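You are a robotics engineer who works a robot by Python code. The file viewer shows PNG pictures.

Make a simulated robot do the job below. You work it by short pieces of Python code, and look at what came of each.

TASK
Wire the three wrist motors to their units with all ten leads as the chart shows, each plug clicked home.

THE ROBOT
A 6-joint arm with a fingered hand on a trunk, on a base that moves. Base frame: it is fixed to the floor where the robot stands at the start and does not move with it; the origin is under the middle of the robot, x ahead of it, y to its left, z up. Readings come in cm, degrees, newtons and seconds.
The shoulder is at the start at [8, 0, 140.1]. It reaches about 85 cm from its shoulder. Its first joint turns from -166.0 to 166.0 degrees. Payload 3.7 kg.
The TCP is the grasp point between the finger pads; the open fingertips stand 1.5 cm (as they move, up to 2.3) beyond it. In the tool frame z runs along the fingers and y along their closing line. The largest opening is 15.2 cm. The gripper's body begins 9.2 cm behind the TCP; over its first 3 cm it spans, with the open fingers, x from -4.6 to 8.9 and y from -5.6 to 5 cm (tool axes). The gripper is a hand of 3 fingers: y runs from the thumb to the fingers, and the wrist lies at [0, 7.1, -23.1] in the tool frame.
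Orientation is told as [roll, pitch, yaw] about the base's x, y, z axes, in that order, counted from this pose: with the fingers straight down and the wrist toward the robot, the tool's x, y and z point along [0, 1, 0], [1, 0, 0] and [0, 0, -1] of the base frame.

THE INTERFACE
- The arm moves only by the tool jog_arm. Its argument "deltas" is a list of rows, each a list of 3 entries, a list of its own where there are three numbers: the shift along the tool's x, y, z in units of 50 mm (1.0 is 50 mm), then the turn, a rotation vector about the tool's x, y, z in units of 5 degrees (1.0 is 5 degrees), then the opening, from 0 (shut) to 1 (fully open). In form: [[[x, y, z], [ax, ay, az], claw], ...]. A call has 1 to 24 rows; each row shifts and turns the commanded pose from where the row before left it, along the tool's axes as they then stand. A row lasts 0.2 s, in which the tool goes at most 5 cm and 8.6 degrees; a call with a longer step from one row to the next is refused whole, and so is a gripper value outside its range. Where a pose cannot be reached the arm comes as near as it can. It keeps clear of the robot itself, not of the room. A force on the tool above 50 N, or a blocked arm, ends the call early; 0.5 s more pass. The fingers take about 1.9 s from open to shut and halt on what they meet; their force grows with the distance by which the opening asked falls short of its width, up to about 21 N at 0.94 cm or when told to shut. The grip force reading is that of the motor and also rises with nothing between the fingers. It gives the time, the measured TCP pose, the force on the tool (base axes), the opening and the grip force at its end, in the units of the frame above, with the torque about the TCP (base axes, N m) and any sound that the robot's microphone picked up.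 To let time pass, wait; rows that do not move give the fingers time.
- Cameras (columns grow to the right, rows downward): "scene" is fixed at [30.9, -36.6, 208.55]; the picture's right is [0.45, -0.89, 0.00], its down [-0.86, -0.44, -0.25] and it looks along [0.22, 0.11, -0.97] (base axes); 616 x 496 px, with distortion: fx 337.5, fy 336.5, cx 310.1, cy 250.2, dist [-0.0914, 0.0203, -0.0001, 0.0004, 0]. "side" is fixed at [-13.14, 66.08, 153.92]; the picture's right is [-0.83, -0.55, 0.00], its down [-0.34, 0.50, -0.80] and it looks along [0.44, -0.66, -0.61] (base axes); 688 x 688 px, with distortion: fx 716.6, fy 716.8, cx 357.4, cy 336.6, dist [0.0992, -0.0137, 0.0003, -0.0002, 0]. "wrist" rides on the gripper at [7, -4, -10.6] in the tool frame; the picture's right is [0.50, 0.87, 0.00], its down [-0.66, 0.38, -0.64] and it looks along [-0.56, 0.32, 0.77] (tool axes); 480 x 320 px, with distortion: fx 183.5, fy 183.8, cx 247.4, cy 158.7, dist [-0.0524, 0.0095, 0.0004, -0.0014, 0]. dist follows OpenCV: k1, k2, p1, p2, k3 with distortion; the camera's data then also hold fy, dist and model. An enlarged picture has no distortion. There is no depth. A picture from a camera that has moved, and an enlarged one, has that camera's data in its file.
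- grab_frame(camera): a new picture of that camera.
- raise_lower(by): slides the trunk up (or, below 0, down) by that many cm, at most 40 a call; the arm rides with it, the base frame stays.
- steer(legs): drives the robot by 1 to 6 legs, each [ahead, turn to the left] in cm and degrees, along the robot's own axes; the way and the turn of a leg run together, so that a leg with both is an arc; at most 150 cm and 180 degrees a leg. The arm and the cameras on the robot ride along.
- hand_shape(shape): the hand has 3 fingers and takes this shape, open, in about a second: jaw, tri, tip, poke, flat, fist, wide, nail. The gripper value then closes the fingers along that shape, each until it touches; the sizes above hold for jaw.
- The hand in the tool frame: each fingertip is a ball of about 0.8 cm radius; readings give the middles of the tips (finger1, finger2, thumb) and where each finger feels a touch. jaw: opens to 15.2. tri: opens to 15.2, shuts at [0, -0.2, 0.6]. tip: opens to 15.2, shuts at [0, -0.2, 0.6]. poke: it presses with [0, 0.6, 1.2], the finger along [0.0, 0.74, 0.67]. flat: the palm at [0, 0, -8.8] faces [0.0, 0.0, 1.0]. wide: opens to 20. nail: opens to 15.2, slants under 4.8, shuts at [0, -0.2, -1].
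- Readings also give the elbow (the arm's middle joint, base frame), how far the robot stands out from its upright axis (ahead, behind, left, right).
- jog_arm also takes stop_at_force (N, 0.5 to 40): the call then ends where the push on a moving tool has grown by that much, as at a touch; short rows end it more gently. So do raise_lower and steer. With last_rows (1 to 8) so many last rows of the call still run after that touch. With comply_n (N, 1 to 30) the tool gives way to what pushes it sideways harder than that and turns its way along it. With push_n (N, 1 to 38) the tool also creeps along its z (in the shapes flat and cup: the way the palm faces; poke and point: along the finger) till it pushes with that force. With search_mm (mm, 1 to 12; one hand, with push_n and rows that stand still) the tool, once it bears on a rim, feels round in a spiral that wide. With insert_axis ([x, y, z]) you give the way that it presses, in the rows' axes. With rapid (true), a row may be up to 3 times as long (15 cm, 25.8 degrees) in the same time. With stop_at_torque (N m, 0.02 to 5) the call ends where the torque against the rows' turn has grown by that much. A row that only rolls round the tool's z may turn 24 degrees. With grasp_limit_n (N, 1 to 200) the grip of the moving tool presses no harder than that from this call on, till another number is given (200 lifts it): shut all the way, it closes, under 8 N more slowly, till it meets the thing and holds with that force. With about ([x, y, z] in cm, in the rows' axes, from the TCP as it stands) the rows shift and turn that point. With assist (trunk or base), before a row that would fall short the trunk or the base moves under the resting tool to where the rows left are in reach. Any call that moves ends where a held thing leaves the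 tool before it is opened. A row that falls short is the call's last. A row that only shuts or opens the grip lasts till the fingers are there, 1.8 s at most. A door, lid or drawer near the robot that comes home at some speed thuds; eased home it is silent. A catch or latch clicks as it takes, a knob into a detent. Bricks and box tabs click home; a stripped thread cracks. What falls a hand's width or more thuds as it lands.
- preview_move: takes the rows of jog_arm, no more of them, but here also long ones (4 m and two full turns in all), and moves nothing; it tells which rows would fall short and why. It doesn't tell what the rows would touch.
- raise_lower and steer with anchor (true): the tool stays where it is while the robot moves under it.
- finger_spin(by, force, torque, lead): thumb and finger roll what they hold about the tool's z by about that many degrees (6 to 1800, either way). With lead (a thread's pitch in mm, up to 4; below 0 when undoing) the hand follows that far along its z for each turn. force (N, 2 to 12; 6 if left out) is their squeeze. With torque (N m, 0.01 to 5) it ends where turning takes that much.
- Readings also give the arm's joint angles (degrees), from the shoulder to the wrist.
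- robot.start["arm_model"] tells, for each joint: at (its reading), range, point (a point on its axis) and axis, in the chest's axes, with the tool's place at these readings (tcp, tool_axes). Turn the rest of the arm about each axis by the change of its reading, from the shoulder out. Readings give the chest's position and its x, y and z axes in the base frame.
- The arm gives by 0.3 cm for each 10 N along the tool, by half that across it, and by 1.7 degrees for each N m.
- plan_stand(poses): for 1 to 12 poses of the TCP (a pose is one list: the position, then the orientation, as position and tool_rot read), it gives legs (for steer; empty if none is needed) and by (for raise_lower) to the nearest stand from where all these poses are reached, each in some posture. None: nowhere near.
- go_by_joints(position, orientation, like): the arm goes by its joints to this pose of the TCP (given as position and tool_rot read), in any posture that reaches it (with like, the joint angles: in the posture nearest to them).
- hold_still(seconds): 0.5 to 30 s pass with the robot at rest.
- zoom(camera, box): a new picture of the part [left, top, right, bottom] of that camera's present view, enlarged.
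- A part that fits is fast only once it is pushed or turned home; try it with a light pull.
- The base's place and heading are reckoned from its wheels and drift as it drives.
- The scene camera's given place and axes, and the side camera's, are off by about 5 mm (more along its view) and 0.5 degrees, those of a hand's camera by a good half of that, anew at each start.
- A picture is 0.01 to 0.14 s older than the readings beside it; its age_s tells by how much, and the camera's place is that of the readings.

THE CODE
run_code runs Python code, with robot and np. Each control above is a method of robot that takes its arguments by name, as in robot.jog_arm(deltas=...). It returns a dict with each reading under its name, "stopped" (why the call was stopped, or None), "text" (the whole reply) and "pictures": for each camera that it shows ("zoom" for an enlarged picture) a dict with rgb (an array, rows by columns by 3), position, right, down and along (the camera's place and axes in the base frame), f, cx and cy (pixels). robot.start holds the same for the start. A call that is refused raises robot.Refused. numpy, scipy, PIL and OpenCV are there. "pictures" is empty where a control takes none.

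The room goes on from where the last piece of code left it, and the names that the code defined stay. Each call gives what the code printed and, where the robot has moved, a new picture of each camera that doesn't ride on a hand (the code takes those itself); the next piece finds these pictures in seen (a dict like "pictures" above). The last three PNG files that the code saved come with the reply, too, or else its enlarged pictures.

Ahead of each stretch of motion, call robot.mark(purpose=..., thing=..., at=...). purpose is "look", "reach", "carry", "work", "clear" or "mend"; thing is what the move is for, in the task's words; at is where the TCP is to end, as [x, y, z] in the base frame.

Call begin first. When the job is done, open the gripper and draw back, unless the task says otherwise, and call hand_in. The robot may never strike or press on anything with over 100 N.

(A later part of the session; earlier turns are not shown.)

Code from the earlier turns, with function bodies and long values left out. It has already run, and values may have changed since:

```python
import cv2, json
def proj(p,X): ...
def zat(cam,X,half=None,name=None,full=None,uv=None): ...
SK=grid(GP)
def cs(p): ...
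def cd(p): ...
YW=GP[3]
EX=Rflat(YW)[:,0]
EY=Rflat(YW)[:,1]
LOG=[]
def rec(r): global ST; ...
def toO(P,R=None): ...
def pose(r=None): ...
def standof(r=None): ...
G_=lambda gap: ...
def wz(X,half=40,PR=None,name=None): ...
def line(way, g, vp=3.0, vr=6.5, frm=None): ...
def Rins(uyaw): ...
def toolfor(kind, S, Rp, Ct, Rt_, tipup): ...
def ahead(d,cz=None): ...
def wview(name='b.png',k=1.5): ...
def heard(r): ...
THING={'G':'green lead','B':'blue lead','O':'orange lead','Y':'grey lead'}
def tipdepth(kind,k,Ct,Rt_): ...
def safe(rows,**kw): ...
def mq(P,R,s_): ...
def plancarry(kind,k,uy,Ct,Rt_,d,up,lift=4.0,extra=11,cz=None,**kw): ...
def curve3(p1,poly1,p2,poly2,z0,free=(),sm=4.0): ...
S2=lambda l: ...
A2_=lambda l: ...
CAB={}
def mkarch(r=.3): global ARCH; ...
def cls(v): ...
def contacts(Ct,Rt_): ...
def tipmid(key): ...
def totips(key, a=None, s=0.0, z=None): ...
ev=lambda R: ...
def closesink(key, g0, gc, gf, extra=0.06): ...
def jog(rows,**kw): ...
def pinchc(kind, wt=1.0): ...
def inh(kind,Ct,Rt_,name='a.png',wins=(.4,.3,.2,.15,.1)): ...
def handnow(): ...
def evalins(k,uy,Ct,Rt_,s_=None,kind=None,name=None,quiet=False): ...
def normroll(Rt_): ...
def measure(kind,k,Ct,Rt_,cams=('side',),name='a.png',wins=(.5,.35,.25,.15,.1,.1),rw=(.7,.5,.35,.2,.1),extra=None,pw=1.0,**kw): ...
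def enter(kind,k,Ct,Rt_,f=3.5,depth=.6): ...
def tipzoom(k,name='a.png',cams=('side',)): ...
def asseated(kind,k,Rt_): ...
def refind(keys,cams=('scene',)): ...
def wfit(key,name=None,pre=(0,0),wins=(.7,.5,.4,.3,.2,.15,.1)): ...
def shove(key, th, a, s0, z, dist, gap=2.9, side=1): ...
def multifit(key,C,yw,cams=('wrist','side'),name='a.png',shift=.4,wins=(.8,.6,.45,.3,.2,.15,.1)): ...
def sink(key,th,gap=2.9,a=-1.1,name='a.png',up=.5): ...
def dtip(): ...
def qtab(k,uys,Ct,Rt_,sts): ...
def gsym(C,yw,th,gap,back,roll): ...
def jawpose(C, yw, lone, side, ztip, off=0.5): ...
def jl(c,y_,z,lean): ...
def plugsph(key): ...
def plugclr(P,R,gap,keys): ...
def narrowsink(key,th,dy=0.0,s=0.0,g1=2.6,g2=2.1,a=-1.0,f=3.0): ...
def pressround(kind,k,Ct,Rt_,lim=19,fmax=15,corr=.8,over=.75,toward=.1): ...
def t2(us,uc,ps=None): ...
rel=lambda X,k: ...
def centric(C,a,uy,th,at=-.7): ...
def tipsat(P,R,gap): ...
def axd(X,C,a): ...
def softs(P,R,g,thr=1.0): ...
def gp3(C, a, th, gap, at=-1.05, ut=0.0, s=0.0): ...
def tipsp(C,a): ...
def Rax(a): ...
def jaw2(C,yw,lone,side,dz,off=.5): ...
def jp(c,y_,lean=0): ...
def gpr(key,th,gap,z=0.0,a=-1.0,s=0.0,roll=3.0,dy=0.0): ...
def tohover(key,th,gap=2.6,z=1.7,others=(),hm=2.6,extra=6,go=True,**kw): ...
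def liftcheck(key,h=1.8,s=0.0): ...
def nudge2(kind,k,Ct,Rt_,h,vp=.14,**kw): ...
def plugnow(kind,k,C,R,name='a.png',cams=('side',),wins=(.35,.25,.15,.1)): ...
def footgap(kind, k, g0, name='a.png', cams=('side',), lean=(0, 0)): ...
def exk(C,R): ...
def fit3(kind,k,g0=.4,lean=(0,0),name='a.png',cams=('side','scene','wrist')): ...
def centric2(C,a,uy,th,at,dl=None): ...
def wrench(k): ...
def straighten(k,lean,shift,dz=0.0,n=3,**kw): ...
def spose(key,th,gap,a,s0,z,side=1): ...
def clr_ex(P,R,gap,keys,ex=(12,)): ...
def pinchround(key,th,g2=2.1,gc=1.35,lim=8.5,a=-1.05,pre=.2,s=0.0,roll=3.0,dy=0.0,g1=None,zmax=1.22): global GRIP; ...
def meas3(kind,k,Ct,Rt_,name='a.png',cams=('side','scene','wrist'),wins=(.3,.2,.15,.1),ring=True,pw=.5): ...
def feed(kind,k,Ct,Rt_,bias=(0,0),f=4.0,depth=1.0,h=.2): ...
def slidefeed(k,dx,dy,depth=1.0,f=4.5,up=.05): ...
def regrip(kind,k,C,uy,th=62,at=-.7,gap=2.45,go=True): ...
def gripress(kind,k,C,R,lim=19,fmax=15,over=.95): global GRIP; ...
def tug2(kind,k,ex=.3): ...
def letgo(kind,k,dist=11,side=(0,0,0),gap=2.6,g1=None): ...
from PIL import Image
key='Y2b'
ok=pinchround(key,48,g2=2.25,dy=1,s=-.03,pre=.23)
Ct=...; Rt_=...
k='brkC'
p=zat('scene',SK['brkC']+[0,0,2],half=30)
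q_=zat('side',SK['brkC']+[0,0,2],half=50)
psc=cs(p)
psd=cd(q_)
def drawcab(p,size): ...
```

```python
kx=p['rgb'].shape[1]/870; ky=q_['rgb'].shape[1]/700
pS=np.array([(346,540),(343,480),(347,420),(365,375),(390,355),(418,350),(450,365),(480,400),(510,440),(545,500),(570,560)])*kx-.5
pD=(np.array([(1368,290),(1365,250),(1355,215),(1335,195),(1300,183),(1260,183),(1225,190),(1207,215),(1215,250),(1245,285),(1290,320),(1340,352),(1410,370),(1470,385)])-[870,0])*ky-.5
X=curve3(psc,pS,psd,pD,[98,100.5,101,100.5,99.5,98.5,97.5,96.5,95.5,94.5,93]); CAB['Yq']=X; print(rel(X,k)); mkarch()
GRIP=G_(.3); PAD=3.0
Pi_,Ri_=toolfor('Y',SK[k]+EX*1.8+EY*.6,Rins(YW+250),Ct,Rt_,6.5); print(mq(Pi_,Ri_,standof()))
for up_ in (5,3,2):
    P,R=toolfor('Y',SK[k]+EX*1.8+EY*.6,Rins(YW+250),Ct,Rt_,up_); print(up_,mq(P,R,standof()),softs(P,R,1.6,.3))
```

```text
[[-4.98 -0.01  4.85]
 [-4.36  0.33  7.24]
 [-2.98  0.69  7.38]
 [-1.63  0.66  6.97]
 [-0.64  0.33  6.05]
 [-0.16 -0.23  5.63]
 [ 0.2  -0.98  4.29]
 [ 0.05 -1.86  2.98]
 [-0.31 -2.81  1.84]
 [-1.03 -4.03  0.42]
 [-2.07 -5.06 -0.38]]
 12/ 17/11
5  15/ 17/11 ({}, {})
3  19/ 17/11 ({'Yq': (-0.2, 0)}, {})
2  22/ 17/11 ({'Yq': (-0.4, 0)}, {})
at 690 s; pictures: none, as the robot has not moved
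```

```python
def plancarry2(kind,k,uy,Ct,Rt_,d,up,off=(0,0),**kw):
    S0=SK[k].copy(); SK[k]=S0+EX*off[0]+EY*off[1]
    try: return plancarry(kind,k,uy,Ct,Rt_,d,up,**kw)
    finally: SK[k]=S0
PAD=3.0; pre,rows,Ps,Rs,Q=plancarry2('Y',k,250,Ct,Rt_,0,4.5,(1.9,.6),lift=1.5,extra=7,vp=2.4,vr=6); PAD=2
for P,R in list(zip(Ps,Rs))[-8:]: print(rel(P+R@(Ct+Rt_[:,0]*2.75),k),softs(P,R,1.6,1.0))
```

```text
rows 18 len 39 arm clr 10.8 hand clr 2.6 margin 15.8 zmax 103 q [ 21.  19.   0.  73. -12. -49. 123.] [ 18.  40.   0.  59.  59. -59. 156.]
[[  0  60 -54  87  66 -48  98  21  19  73 -12 -49 123   6   8   6   8]
 [  2  62 -51  88  68 -47 100  20  22  73  -6 -54 126   7   9   7   9]
 [  4  65 -47  90  71 -45 102  19  27  73   1 -59 131   8  10   8  10]
 [  6  67 -44  93  73 -44 105  18  32  72   8 -63 136   9  10   9  10]
 [  8  69 -40  95  75 -43 107  18  36  70  16 -65 141  10   9  10   9]
 [ 10  71 -37  97  76 -41 109  19  40  67  24 -66 145  11   7  11   7]
 [ 12  73 -33 100  77 -40 110  19  43  64  32 -65 150  11   5  11   5]
 [ 14  74 -29 102  78 -38 111  18  45  61  41 -62 154  12   4  12   4]
 [ 16  73 -25 103  78 -35 109  18  43  60  51 -60 156  11   2  11   2]
 [ 18  71 -23 102  76 -34 106  18  40  59  59 -59 156  11   1  11   1]]
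[  0.84 -13.93   1.64] ({}, {})
[  1.87 -11.79   2.77] ({}, {})
[ 2.78 -9.54  3.88] ({}, {})
[ 3.45 -7.23  4.83] ({}, {})
[ 3.74 -4.85  5.5 ] ({}, {})
[ 3.4  -2.44  5.56] ({}, {})
[ 2.35 -0.16  4.81] ({}, {})
[1.9 0.6 4.5] ({'Yq': (0.6, 0)}, {})
at 690 s; pictures: none, as the robot has not moved
```

```python
GRIP=G_(.3); robot.mark(purpose='carry',thing=THING['Y'],at=toO(toolfor('Y',SK[k],Rins(YW+250),Ct,Rt_,-1.1)[0]).tolist())
r=safe(pre+rows,grasp_limit_n=11); print(r['force'],r['finger_force'],dtip(),r.get('touch'))
Ct,Rt_=measure('Y',k,Ct,Rt_); wview('b.png',2)
```

```text
[0.0, -0.5, -0.2] 5.0 2.79 [None, [-0.98, 0.2, 0.6], [-0.27, -1.04, 0.62]]
rings {'brkC': 61, 'brkB': 40, 'encL': 62, 'encC': 20, 'encA': 22, 'twist_brake': 36, 'ampL': 35} res 0.006 seen-read [0.01 0.13 0.11] rot [ 0.21  0.06 -0.46]
(0.024, 178, 211, [100, 111], [[0.0, 0.0]])
tip-socket (rig) [2.01 0.47 4.5 ] lean 0.4 -1.4 u yaw 68.9
theta 45.3 side -2.3 roll 2.3 tips(a,s,u) [[-0.18, -0.02, 1.68], [-1.13, -1.39, 0.33], [-1.05, 1.39, 0.17]] 5.0
at 694 s; pictures: scene, side, a.png, b.png
```

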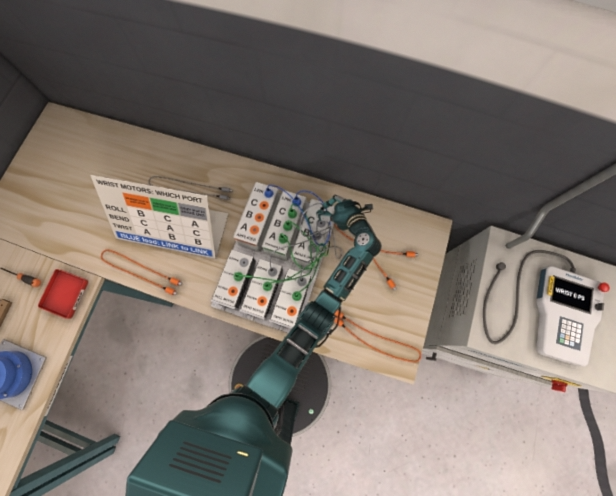

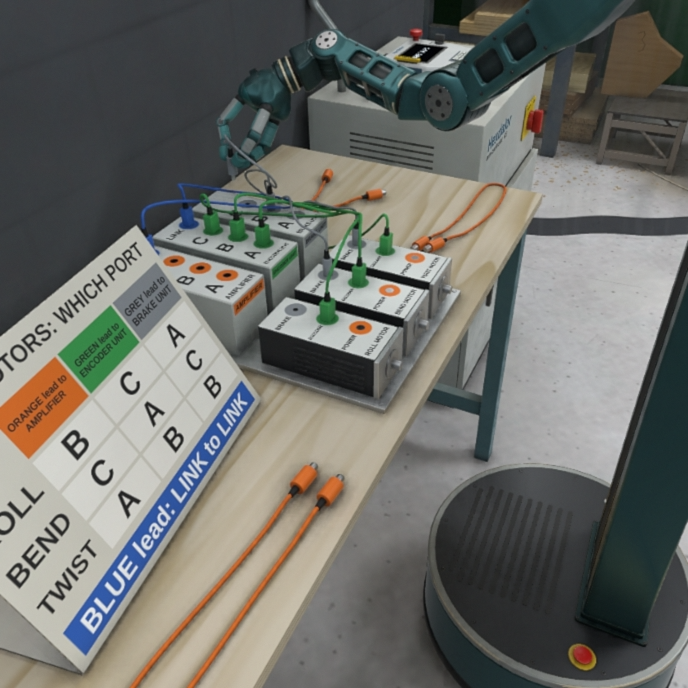

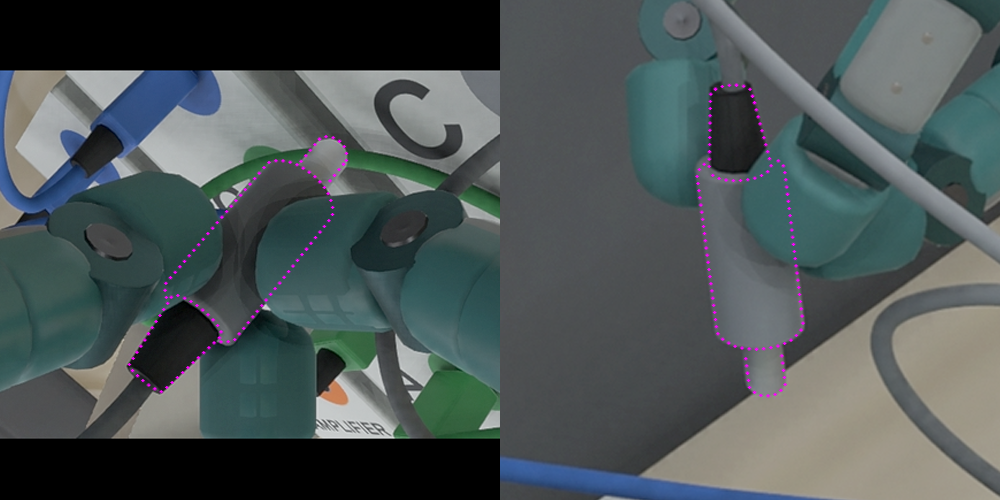

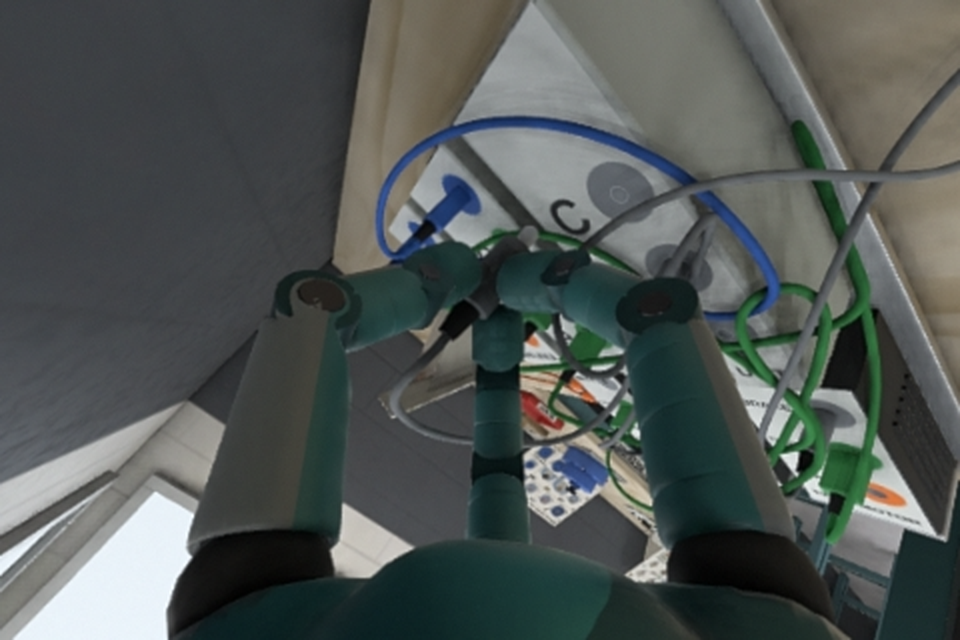

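```python
def look2(X,name='a.png',hs=30,hd=50,cab=False):
    global psc,psd
    p=zat('scene',X,half=hs); q_=zat('side',X,half=hd); psc=cs(p); psd=cd(q_)
    ims=[drawcab(psc,(870,700)),drawcab(psd,(700,700))] if cab else [cv2.resize(p['rgb'],(870,700),interpolation=cv2.INTER_CUBIC),cv2.resize(q_['rgb'],(700,700),interpolation=cv2.INTER_CUBIC)]
    Image.fromarray(np.hstack(ims)).save(name)
look2(SK[k]+[-2,0,5],hs=36,hd=60)
```

```text
at 694 s; pictures: a.png
```

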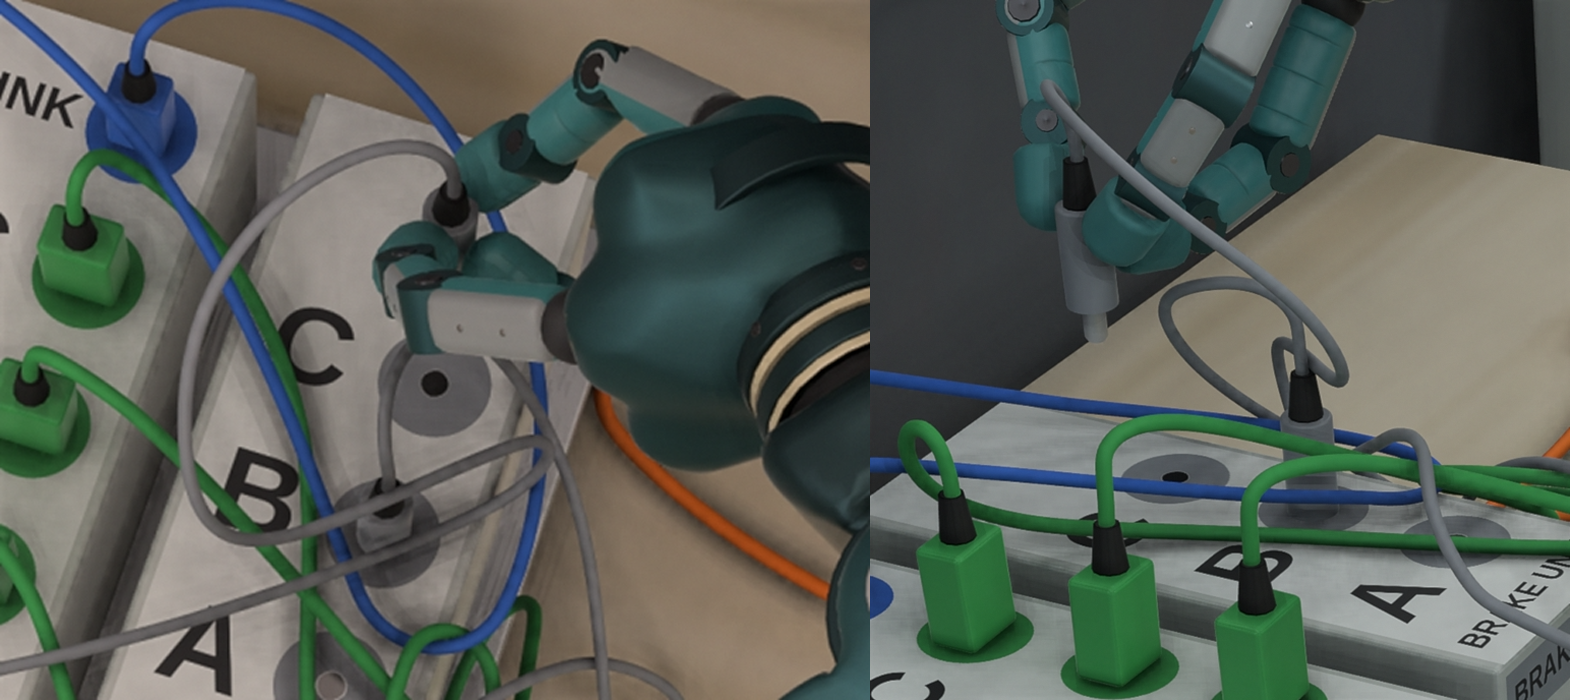

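```python
def downto(kind,k,uy,Ct,Rt_,pts,vp,**kw):
    way=[toolfor(kind,SK[k]+EX*x+EY*y,Rins(YW+uy),Ct,Rt_,h) for x,y,h in pts]
    r=jog(line(way,0.0,vp=vp,vr=2.5),**kw); print(r['force'],r['finger_force'],dtip(),r.get('touch'),heard(r)); return r
r=downto('Y',k,250,Ct,Rt_,[(1.9,.6,2.4),(1.3,.4,1.3),(0,0,.5)],[.6,.45,.35],grasp_limit_n=9.5,stop_at_force=3.5)
Ct,Rt_=meas3('Y',k,Ct,Rt_); look2(SK[k]+[-1,0,3],'b.png',hs=26,hd=40); wview('c.png',2)
```

```text
[1.5, 0.4, 1.0] 7.5 2.79 [None, [-1.13, 0.19, 0.55], [-0.3, -1.07, 0.56]] []
rings {'brkC': 55, 'encL': 62, 'encA': 28, 'twist_brake': 40, 'twist_enc': 41} res 0.006 seen-read [-0.08 -0.02 -0.09] rot [ 0.12  0.01 -0.43]
tip [-0.14  0.2   0.42] lean [ 0.8 -2.9] (0.018, 204, 238, [93, 61, 84], [[-0.01, 0.0], [0.04, -0.01]])
theta 48.1 side -0.7 roll 0.6 tips(a,s,u) [[-0.19, -0.12, 1.6], [-1.1, -1.45, 0.25], [-1.09, 1.34, 0.18]]
at 697 s; pictures: scene, side, a.png, b.png, c.png
```

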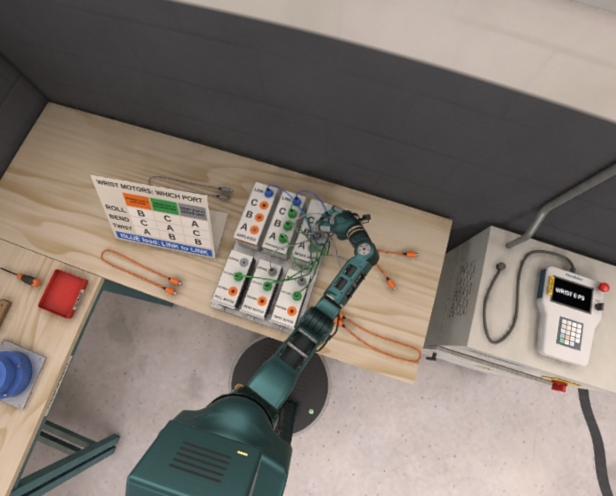

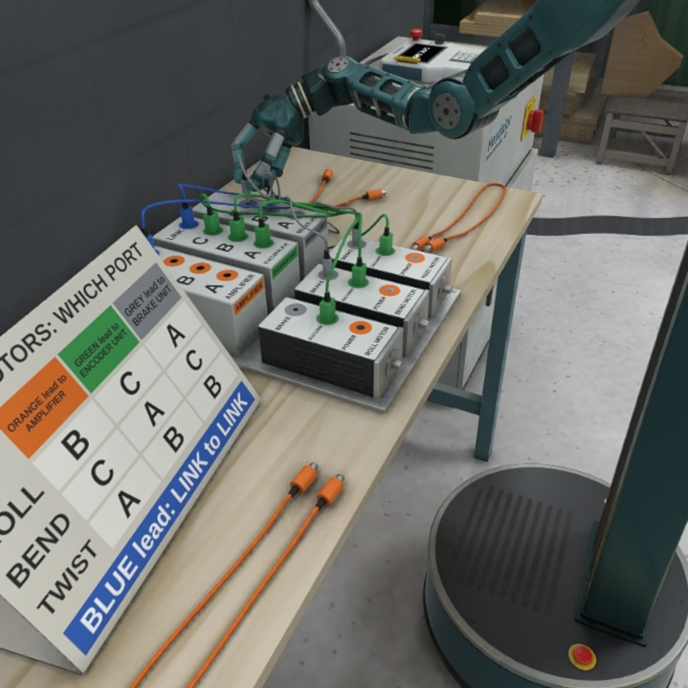

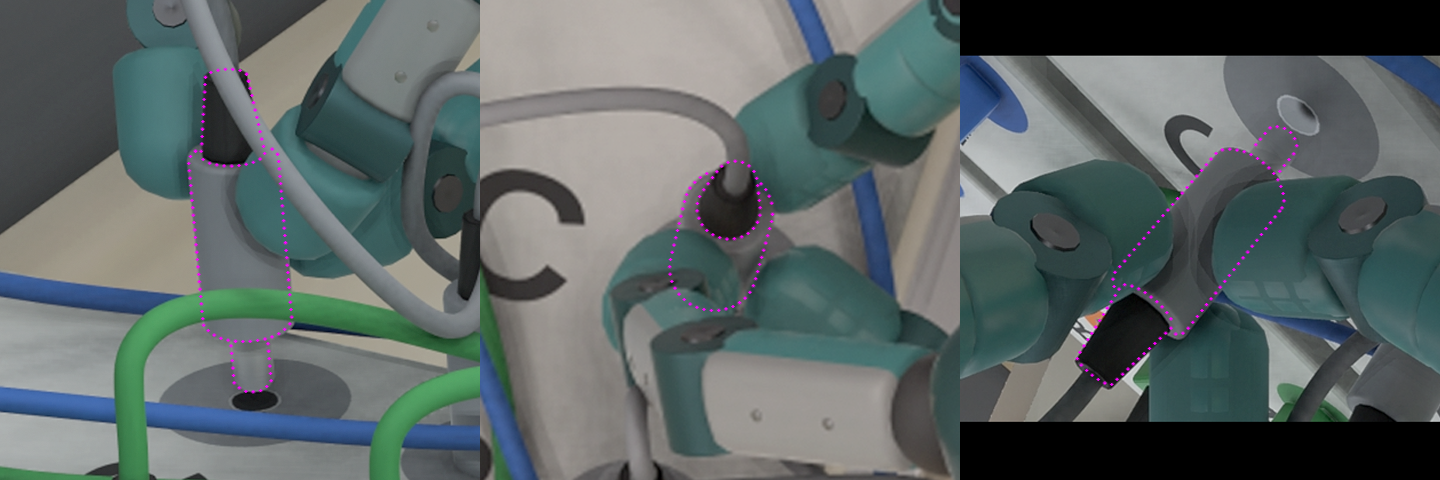

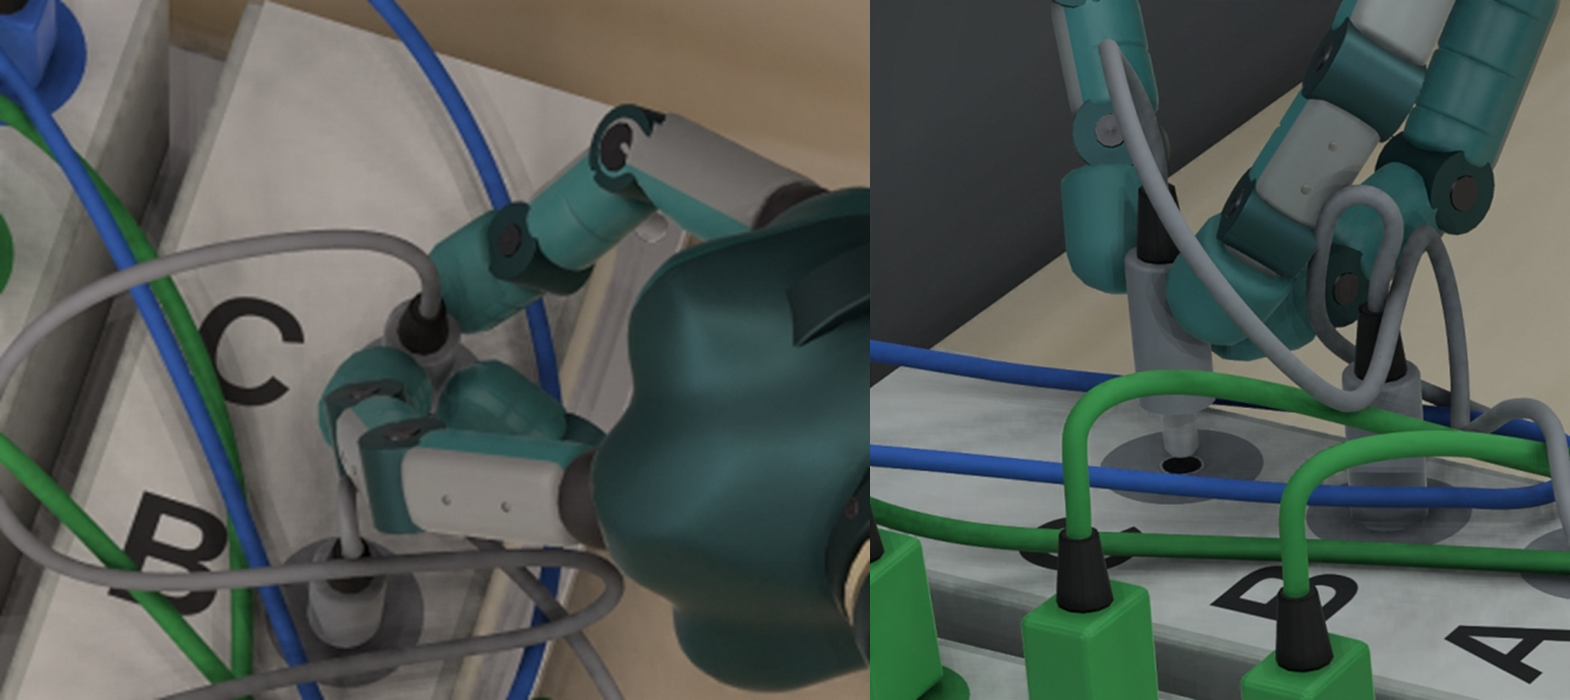

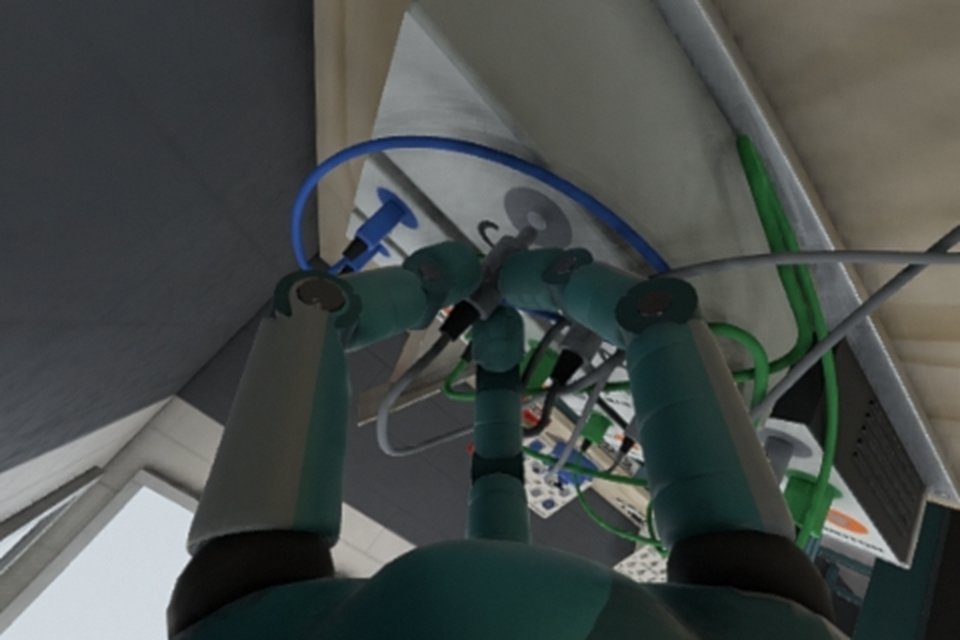

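```python
r=downto('Y',k,250,Ct,Rt_,[(0,0,.2)],[.12])
Ct,Rt_=meas3('Y',k,Ct,Rt_)
e=tipdepth('Y',k,Ct,Rt_)
if np.hypot(*e[:2])<.2:
    robot.mark(purpose='work',thing=THING['Y'],at=toO(pose()[0]-[0,0,1.3]).tolist()); e=feed('Y',k,Ct,Rt_,f=3.5); tipzoom(k,'b.png')
```

```text
[1.4, 0.5, 0.6] 7.4 2.63 [[0.11, 0.22, 1.03], [-1.01, 0.2, 0.62], [-0.29, -1.1, 0.62]] []
rings {'brkC': 47, 'encL': 61, 'encA': 28, 'twist_brake': 44, 'twist_enc': 45} res 0.006 seen-read [ 0.1   0.08 -0.03] rot [ 0.12 -0.06 -0.51]
tip [0.19 0.45 0.3 ] lean [-1.7 -5.2] (0.012, 208, 232, [96, 61, 75], [[-0.0, 0.01], [0.04, 0.0]])
theta 53.5 side -0.7 roll 0.5 tips(a,s,u) [[-0.78, -0.04, 1.47], [-1.2, -1.3, 0.14], [-1.13, 1.33, 0.21]]
at 698 s; pictures: scene, side, a.png
```

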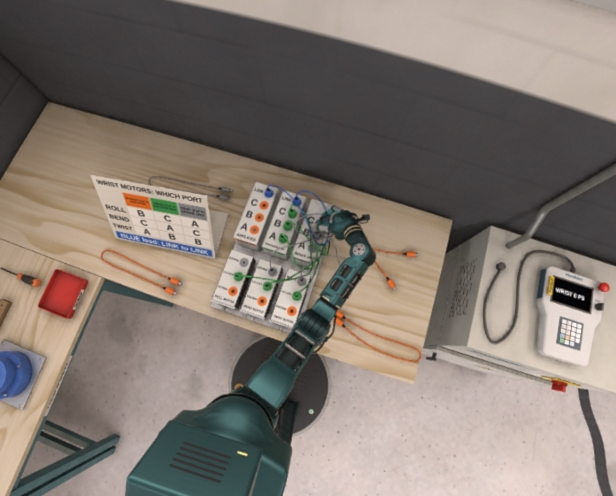

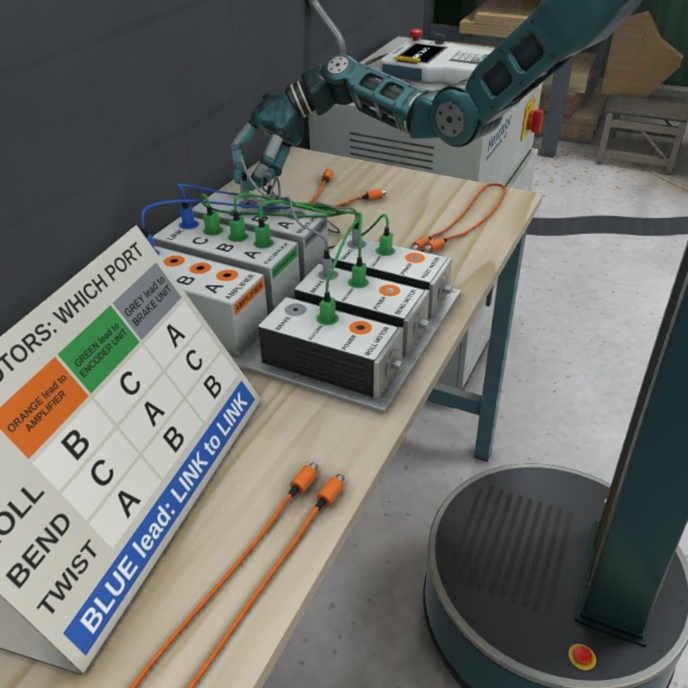

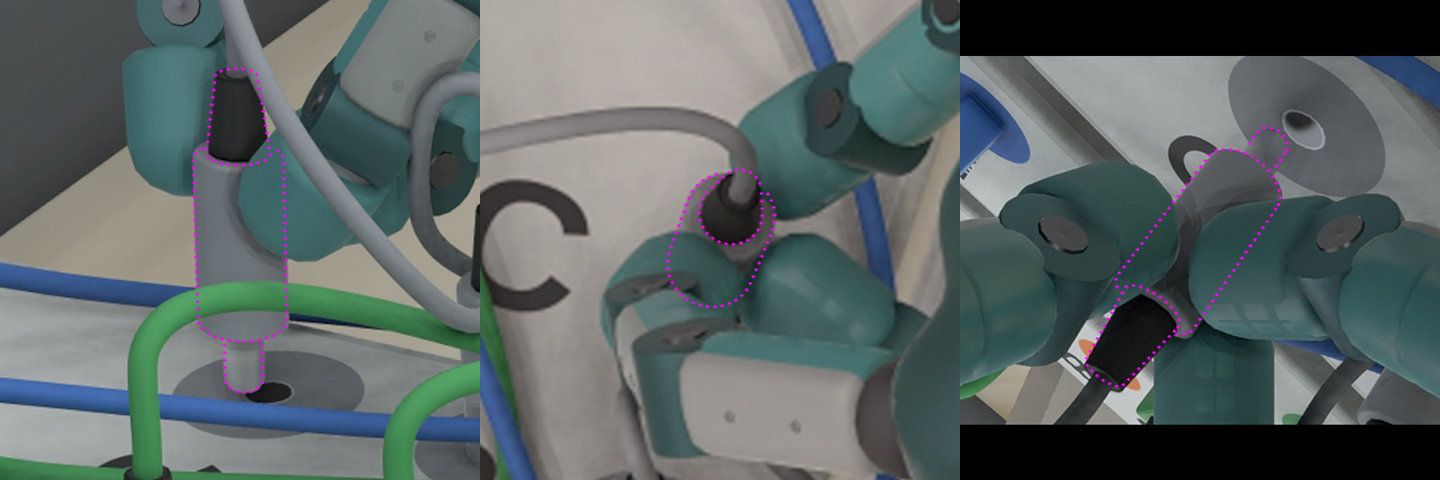

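```python
robot.mark(purpose='carry',thing=THING['Y'],at=toO(toolfor('Y',SK[k],Rins(YW+250),Ct,Rt_,-1.1)[0]).tolist())
r=downto('Y',k,250,Ct,Rt_,[(0,0,.25)],[.16])
Ct,Rt_=meas3('Y',k,Ct,Rt_)
```

```text
[0.0, -0.6, -0.9] 4.2 2.83 [None, [-1.01, 0.14, 0.71], [-0.3, -1.08, 0.76]] []
rings {'brkC': 36, 'encL': 61, 'encA': 18, 'twist_brake': 40, 'twist_enc': 39} res 0.005 seen-read [ 0.03 -0.14 -0.01] rot [ 0.14 -0.03 -0.46]
tip [-0.08 -0.03  0.09] lean [1.4 1.6] (0.014, 200, 225, [94, 60, 71], [[0.0, -0.01], [0.03, 0.01]])
theta 51.5 side 0.2 roll -0.2 tips(a,s,u) [[-0.56, -0.09, 1.63], [-1.21, -1.47, 0.35], [-1.18, 1.35, 0.15]]
at 699 s; pictures: scene, side, a.png
```

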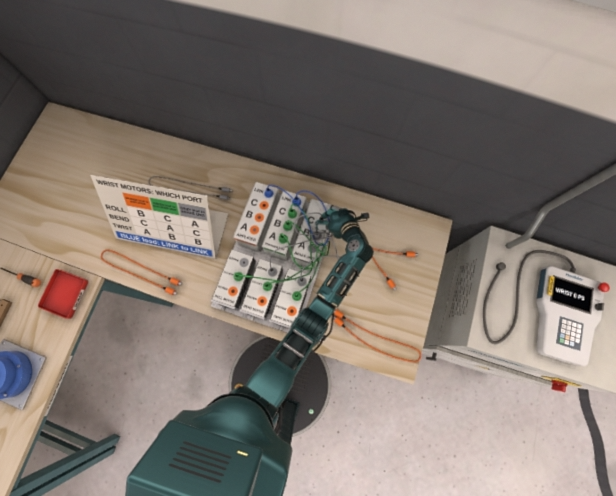

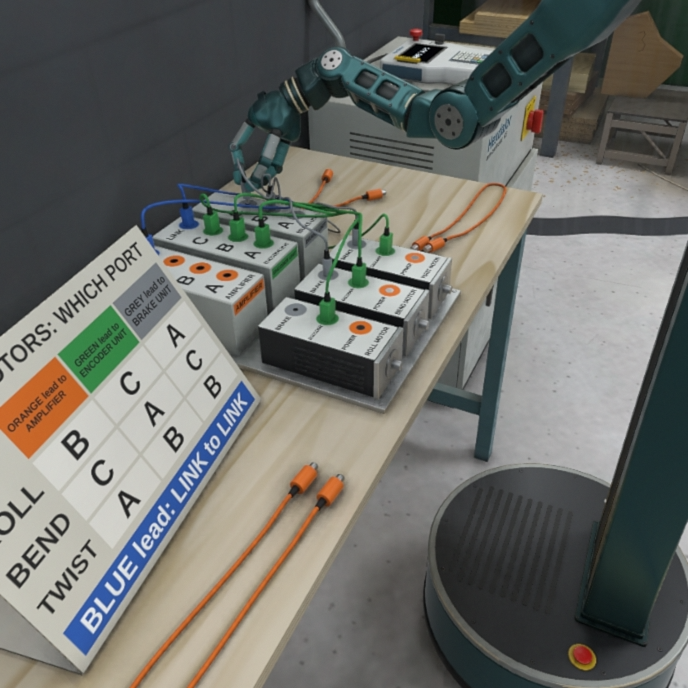

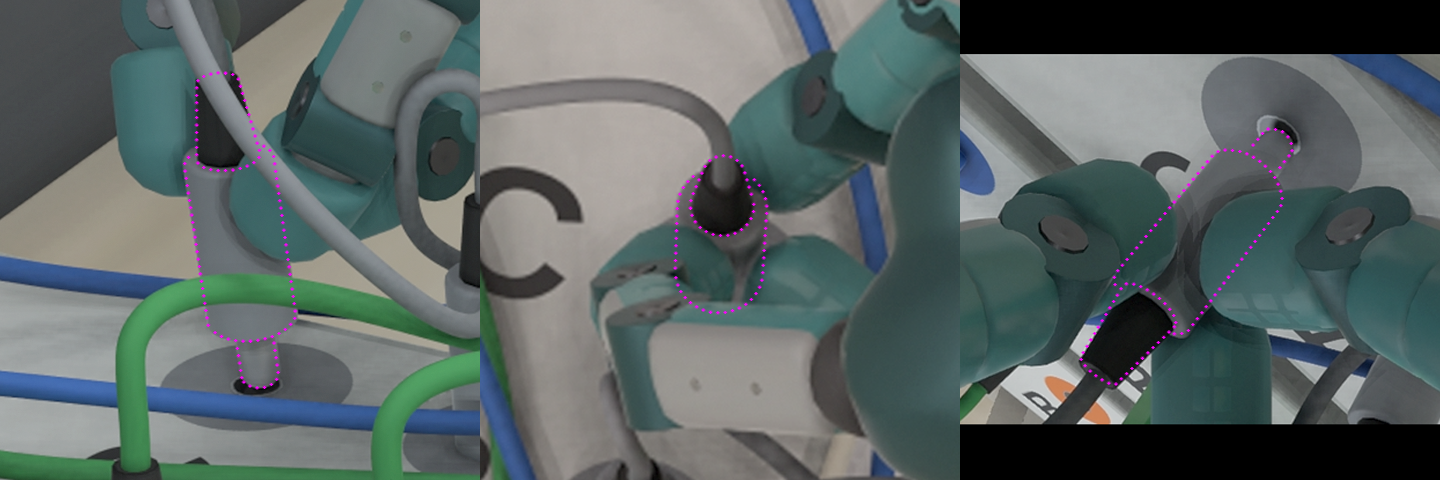

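```python
robot.mark(purpose='work',thing=THING['Y'],at=toO(pose()[0]-[0,0,1.2]).tolist()); e=feed('Y',k,Ct,Rt_,f=3.5,h=.1,depth=.95); Ct,Rt_=meas3('Y',k,Ct,Rt_,ring=False)
```

```text
STOPPED: stopped in row 11: the force on the tool changed by as much as was ask
rings {'brkC': 24, 'encL': 61, 'encA': 12, 'twist_brake': 40, 'twist_enc': 40} res 0.006 seen-read [-0.02  0.02 -0.02] rot [ 0.16  0.05 -0.51]
fed [-0.1  -0.17 -0.43] (array([ 1.8, -1. ,  0.4]), array([ 8., 10.,  7.])) 9.1 2.39 []
tip [-0.1   0.19 -0.35] lean [ 0.9 -2.9] (0.014, 187, 209, [85, 58, 66], [[0.05, -0.01], [-0.01, 0.04]])
theta 55.8 side 1.3 roll -0.9 tips(a,s,u) [[-0.83, 0.02, 1.58], [-1.12, -1.13, 0.34], [-1.23, 1.25, 0.42]]
at 702 s; pictures: scene, side, a.png
```

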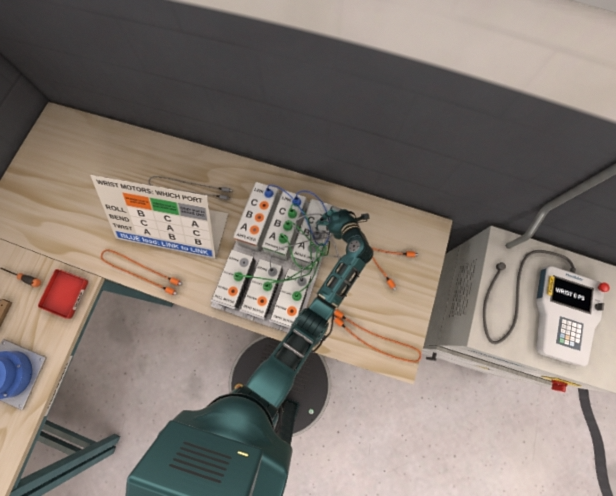

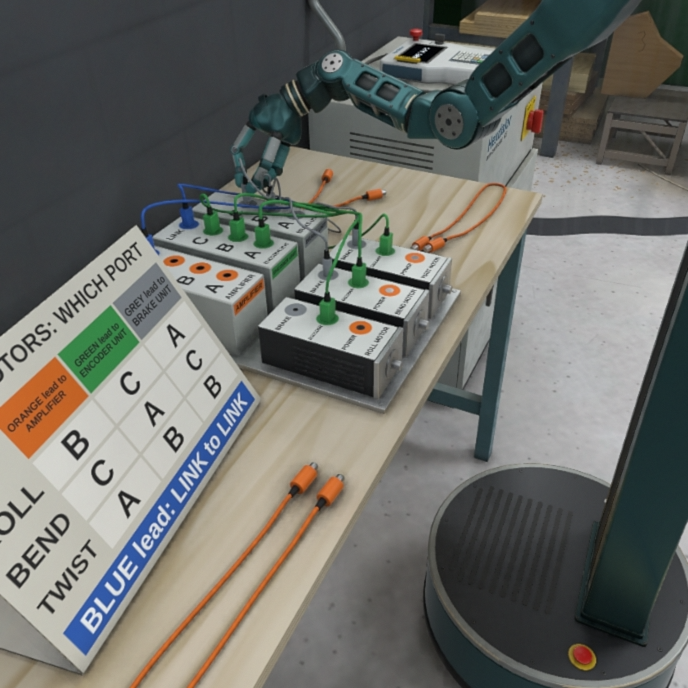

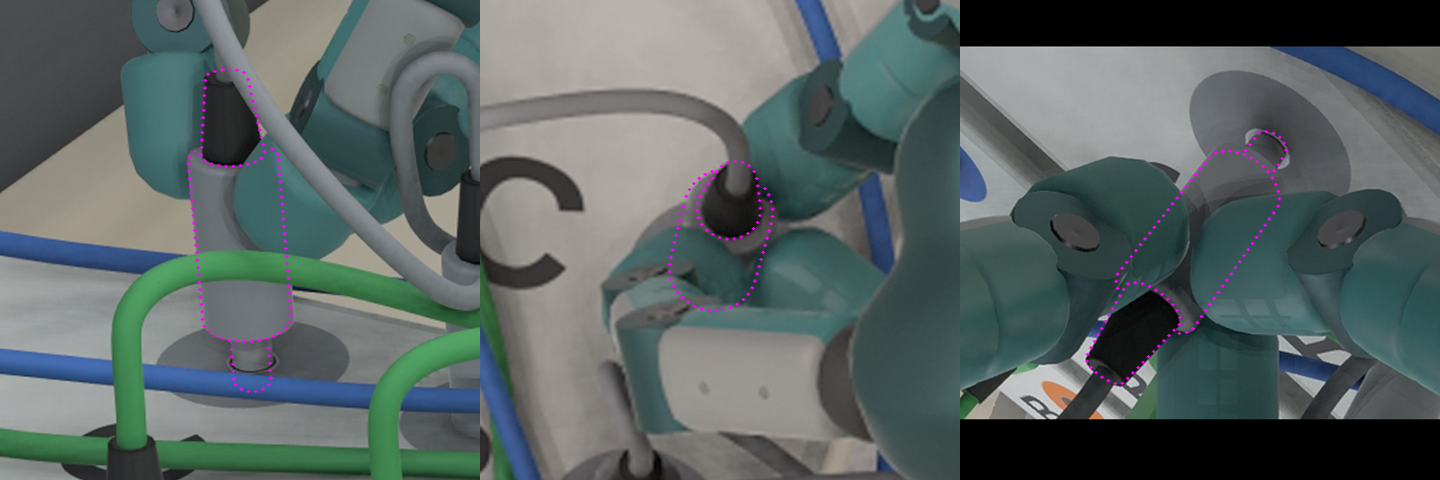

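```python
print(ST['touch'],ST['fingertips'],ST['force'],ST['finger_gap']); print(contacts(Ct,Rt_))
P_,R_=pose(); H=handnow(); print(np.c_[np.arange(18),rel(P_+H[:18,:3]@R_.T,k)])
print([None if t is None else rel(P_+R_@np.array(t),k) for t in ST['touch']])
look2(SK[k]+[-2,0,3],'b.png',hs=20,hd=32); wview('c.png',2)
p=wz(SK['brkB']+[0,0,4],half=50); Image.fromarray((255*(cv2.resize(p['rgb'],(900,600),interpolation=cv2.INTER_CUBIC)/255.)**.7).astype(np.uint8)).save('a.png')
```

```text
[[0.17, 0.15, 1.14], [-1.07, 0.29, 0.64], [-0.21, -1.13, 0.62]] [[0.44, 0.19, 0.19], [-1.17, 0.6, 0.62], [0.03, -1.46, 0.55]] [1.9, -0.7, 0.4] 1.09
[([-0.19, -0.06, 0.84], 86), ([-1.15, -0.81, 0.27], 19), ([-1.18, 0.85, 0.34], 22)]
[[ 0.   -0.7  -1.78  2.47]
 [ 1.   -1.59 -4.24  2.89]
 [ 2.   -2.12 -5.74  3.77]
 [ 3.   -2.65 -7.23  4.65]
 [ 4.   -2.98 -8.22  6.8 ]
 [ 5.   -3.36 -9.34  9.15]
 [ 6.   -1.67  0.36  3.74]
 [ 7.   -3.26  0.5   5.81]
 [ 8.   -4.   -0.02  7.33]
 [ 9.   -4.74 -0.53  8.84]
 [10.   -4.75 -2.31 10.52]
 [11.   -4.8  -4.22 12.4 ]
 [12.    1.43 -0.75  3.71]
 [13.    2.77 -1.67  5.76]
 [14.    3.04 -2.55  7.26]
 [15.    3.31 -3.43  8.77]
 [16.    2.21 -4.81 10.46]
 [17.    1.06 -6.33 12.35]]
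[array([-0.37, -0.73,  2.55]), array([-0.89, -0.  ,  3.56]), array([ 0.66, -0.6 ,  3.54])]
at 702 s; pictures: b.png, c.png, a.png
```

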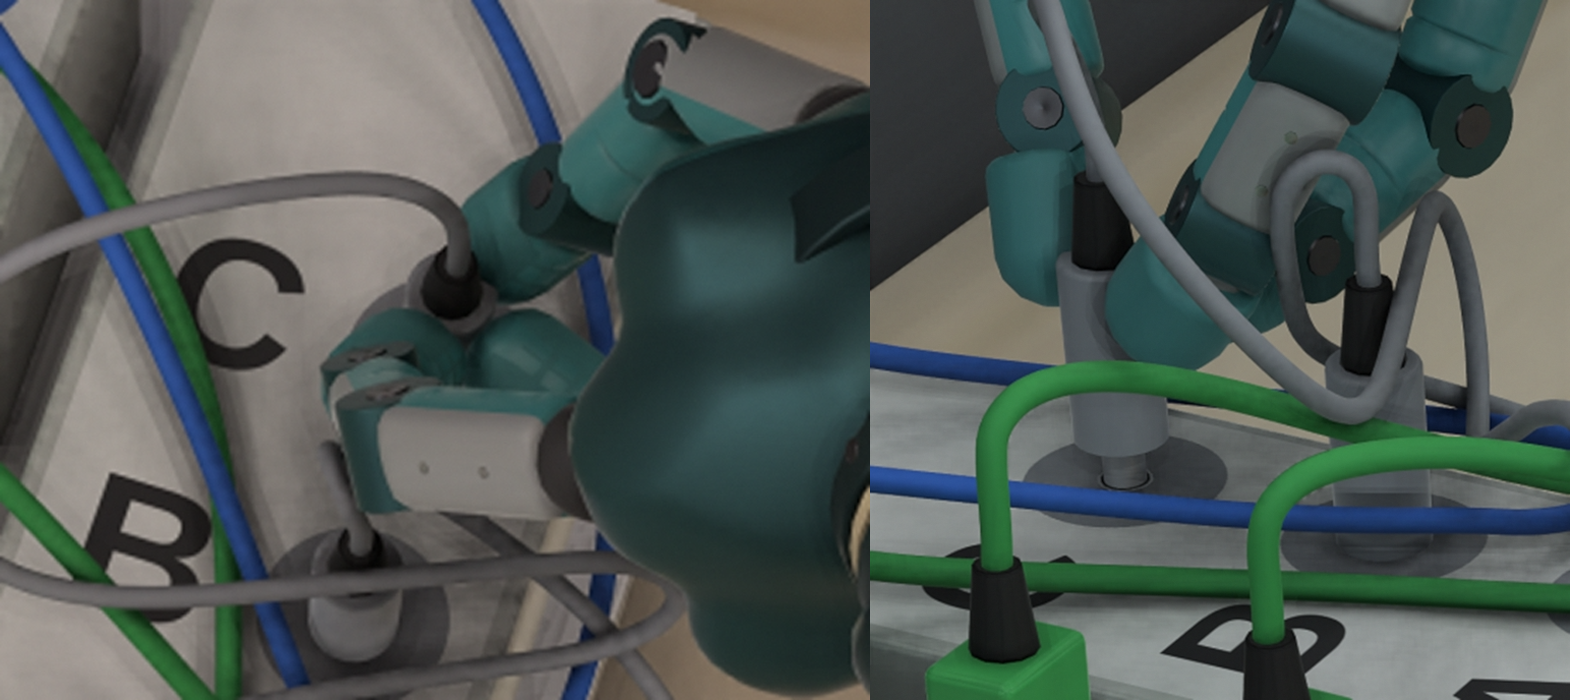

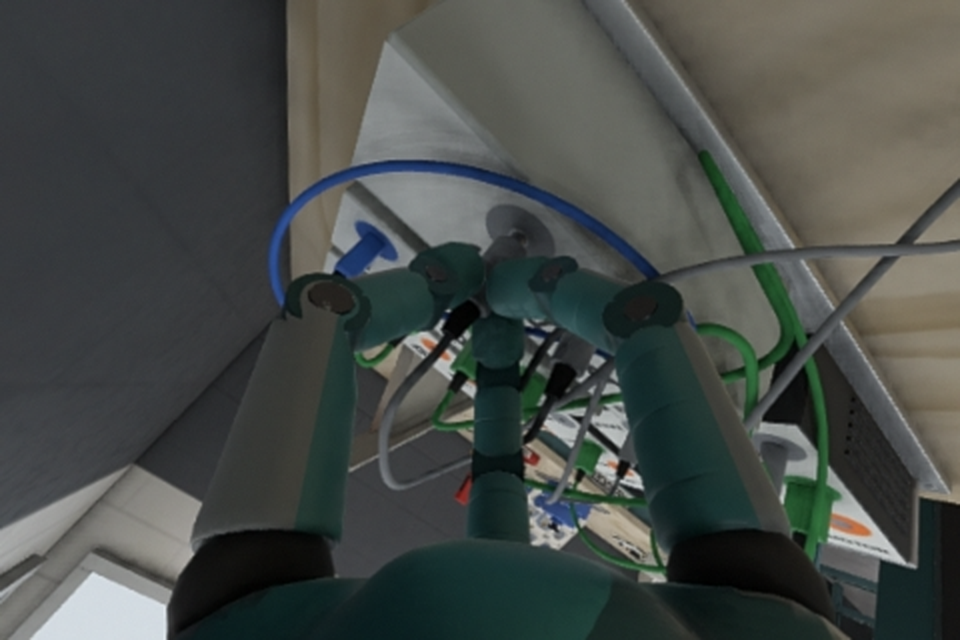

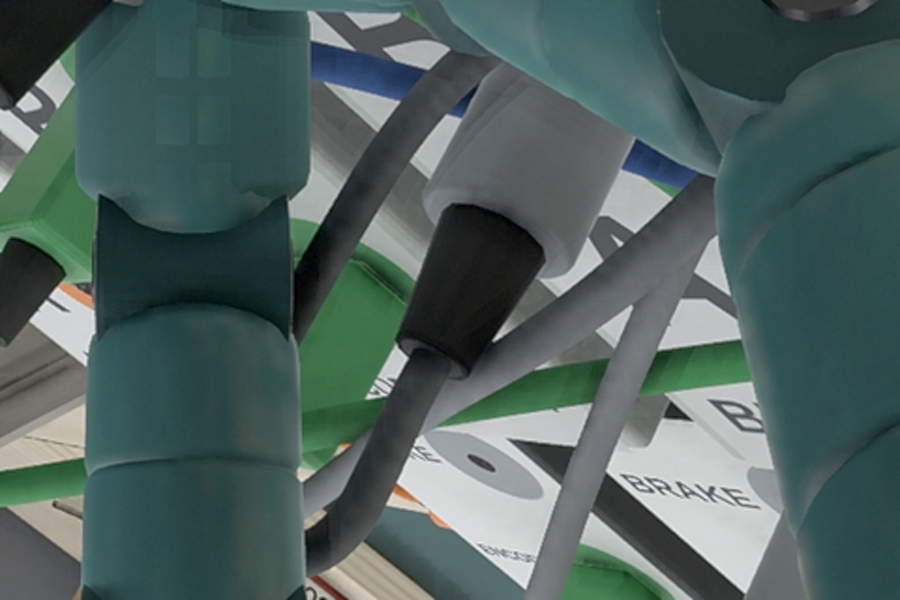

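```python
P_,R_=pose(); d=EX*-.02+EY*.1
r=jog(line([(P_+d-[0,0,.2],R_),(P_+d-[0,0,.8],R_)],0.0,vp=[.1,.15]),stop_at_force=8); print(wrench(k),r['finger_force'],dtip(),r.get('touch'),heard(r))
C2,R2=fit3('Y',k,.45)
```

```text
(array([-1.4, -2.2,  6.8]), array([5., 2., 0.])) 9.5 2.39 [[-0.05, 0.23, 1.02], [-0.98, 0.2, 0.69], [-0.37, -1.18, 0.71]] []
rings {'brkC': 21, 'encL': 61, 'encB': 8, 'encA': 11, 'twist_brake': 39, 'twist_enc': 40} res 0.004 seen-read [-0.08 -0.04 -0.03] rot [ 0.12 -0.01 -0.46]
foot [ 0.03 -0.    0.45] lean [ 1.9 -0.4] (0.016, 169, 207, [89, 60, 58], [[0.0, -0.01], [0.04, 0.01]])
theta 52.8 side 1.5 roll -1.1 tips(a,s,u) [[-0.83, -0.03, 1.56], [-1.12, -1.2, 0.31], [-1.24, 1.19, 0.4]] [([-0.35, -0.3, 0.71], 67), ([-1.1, -0.75, 0.25], 18), ([-1.22, 0.75, 0.13], 10)]
at 704 s; pictures: scene, side, a.png
```

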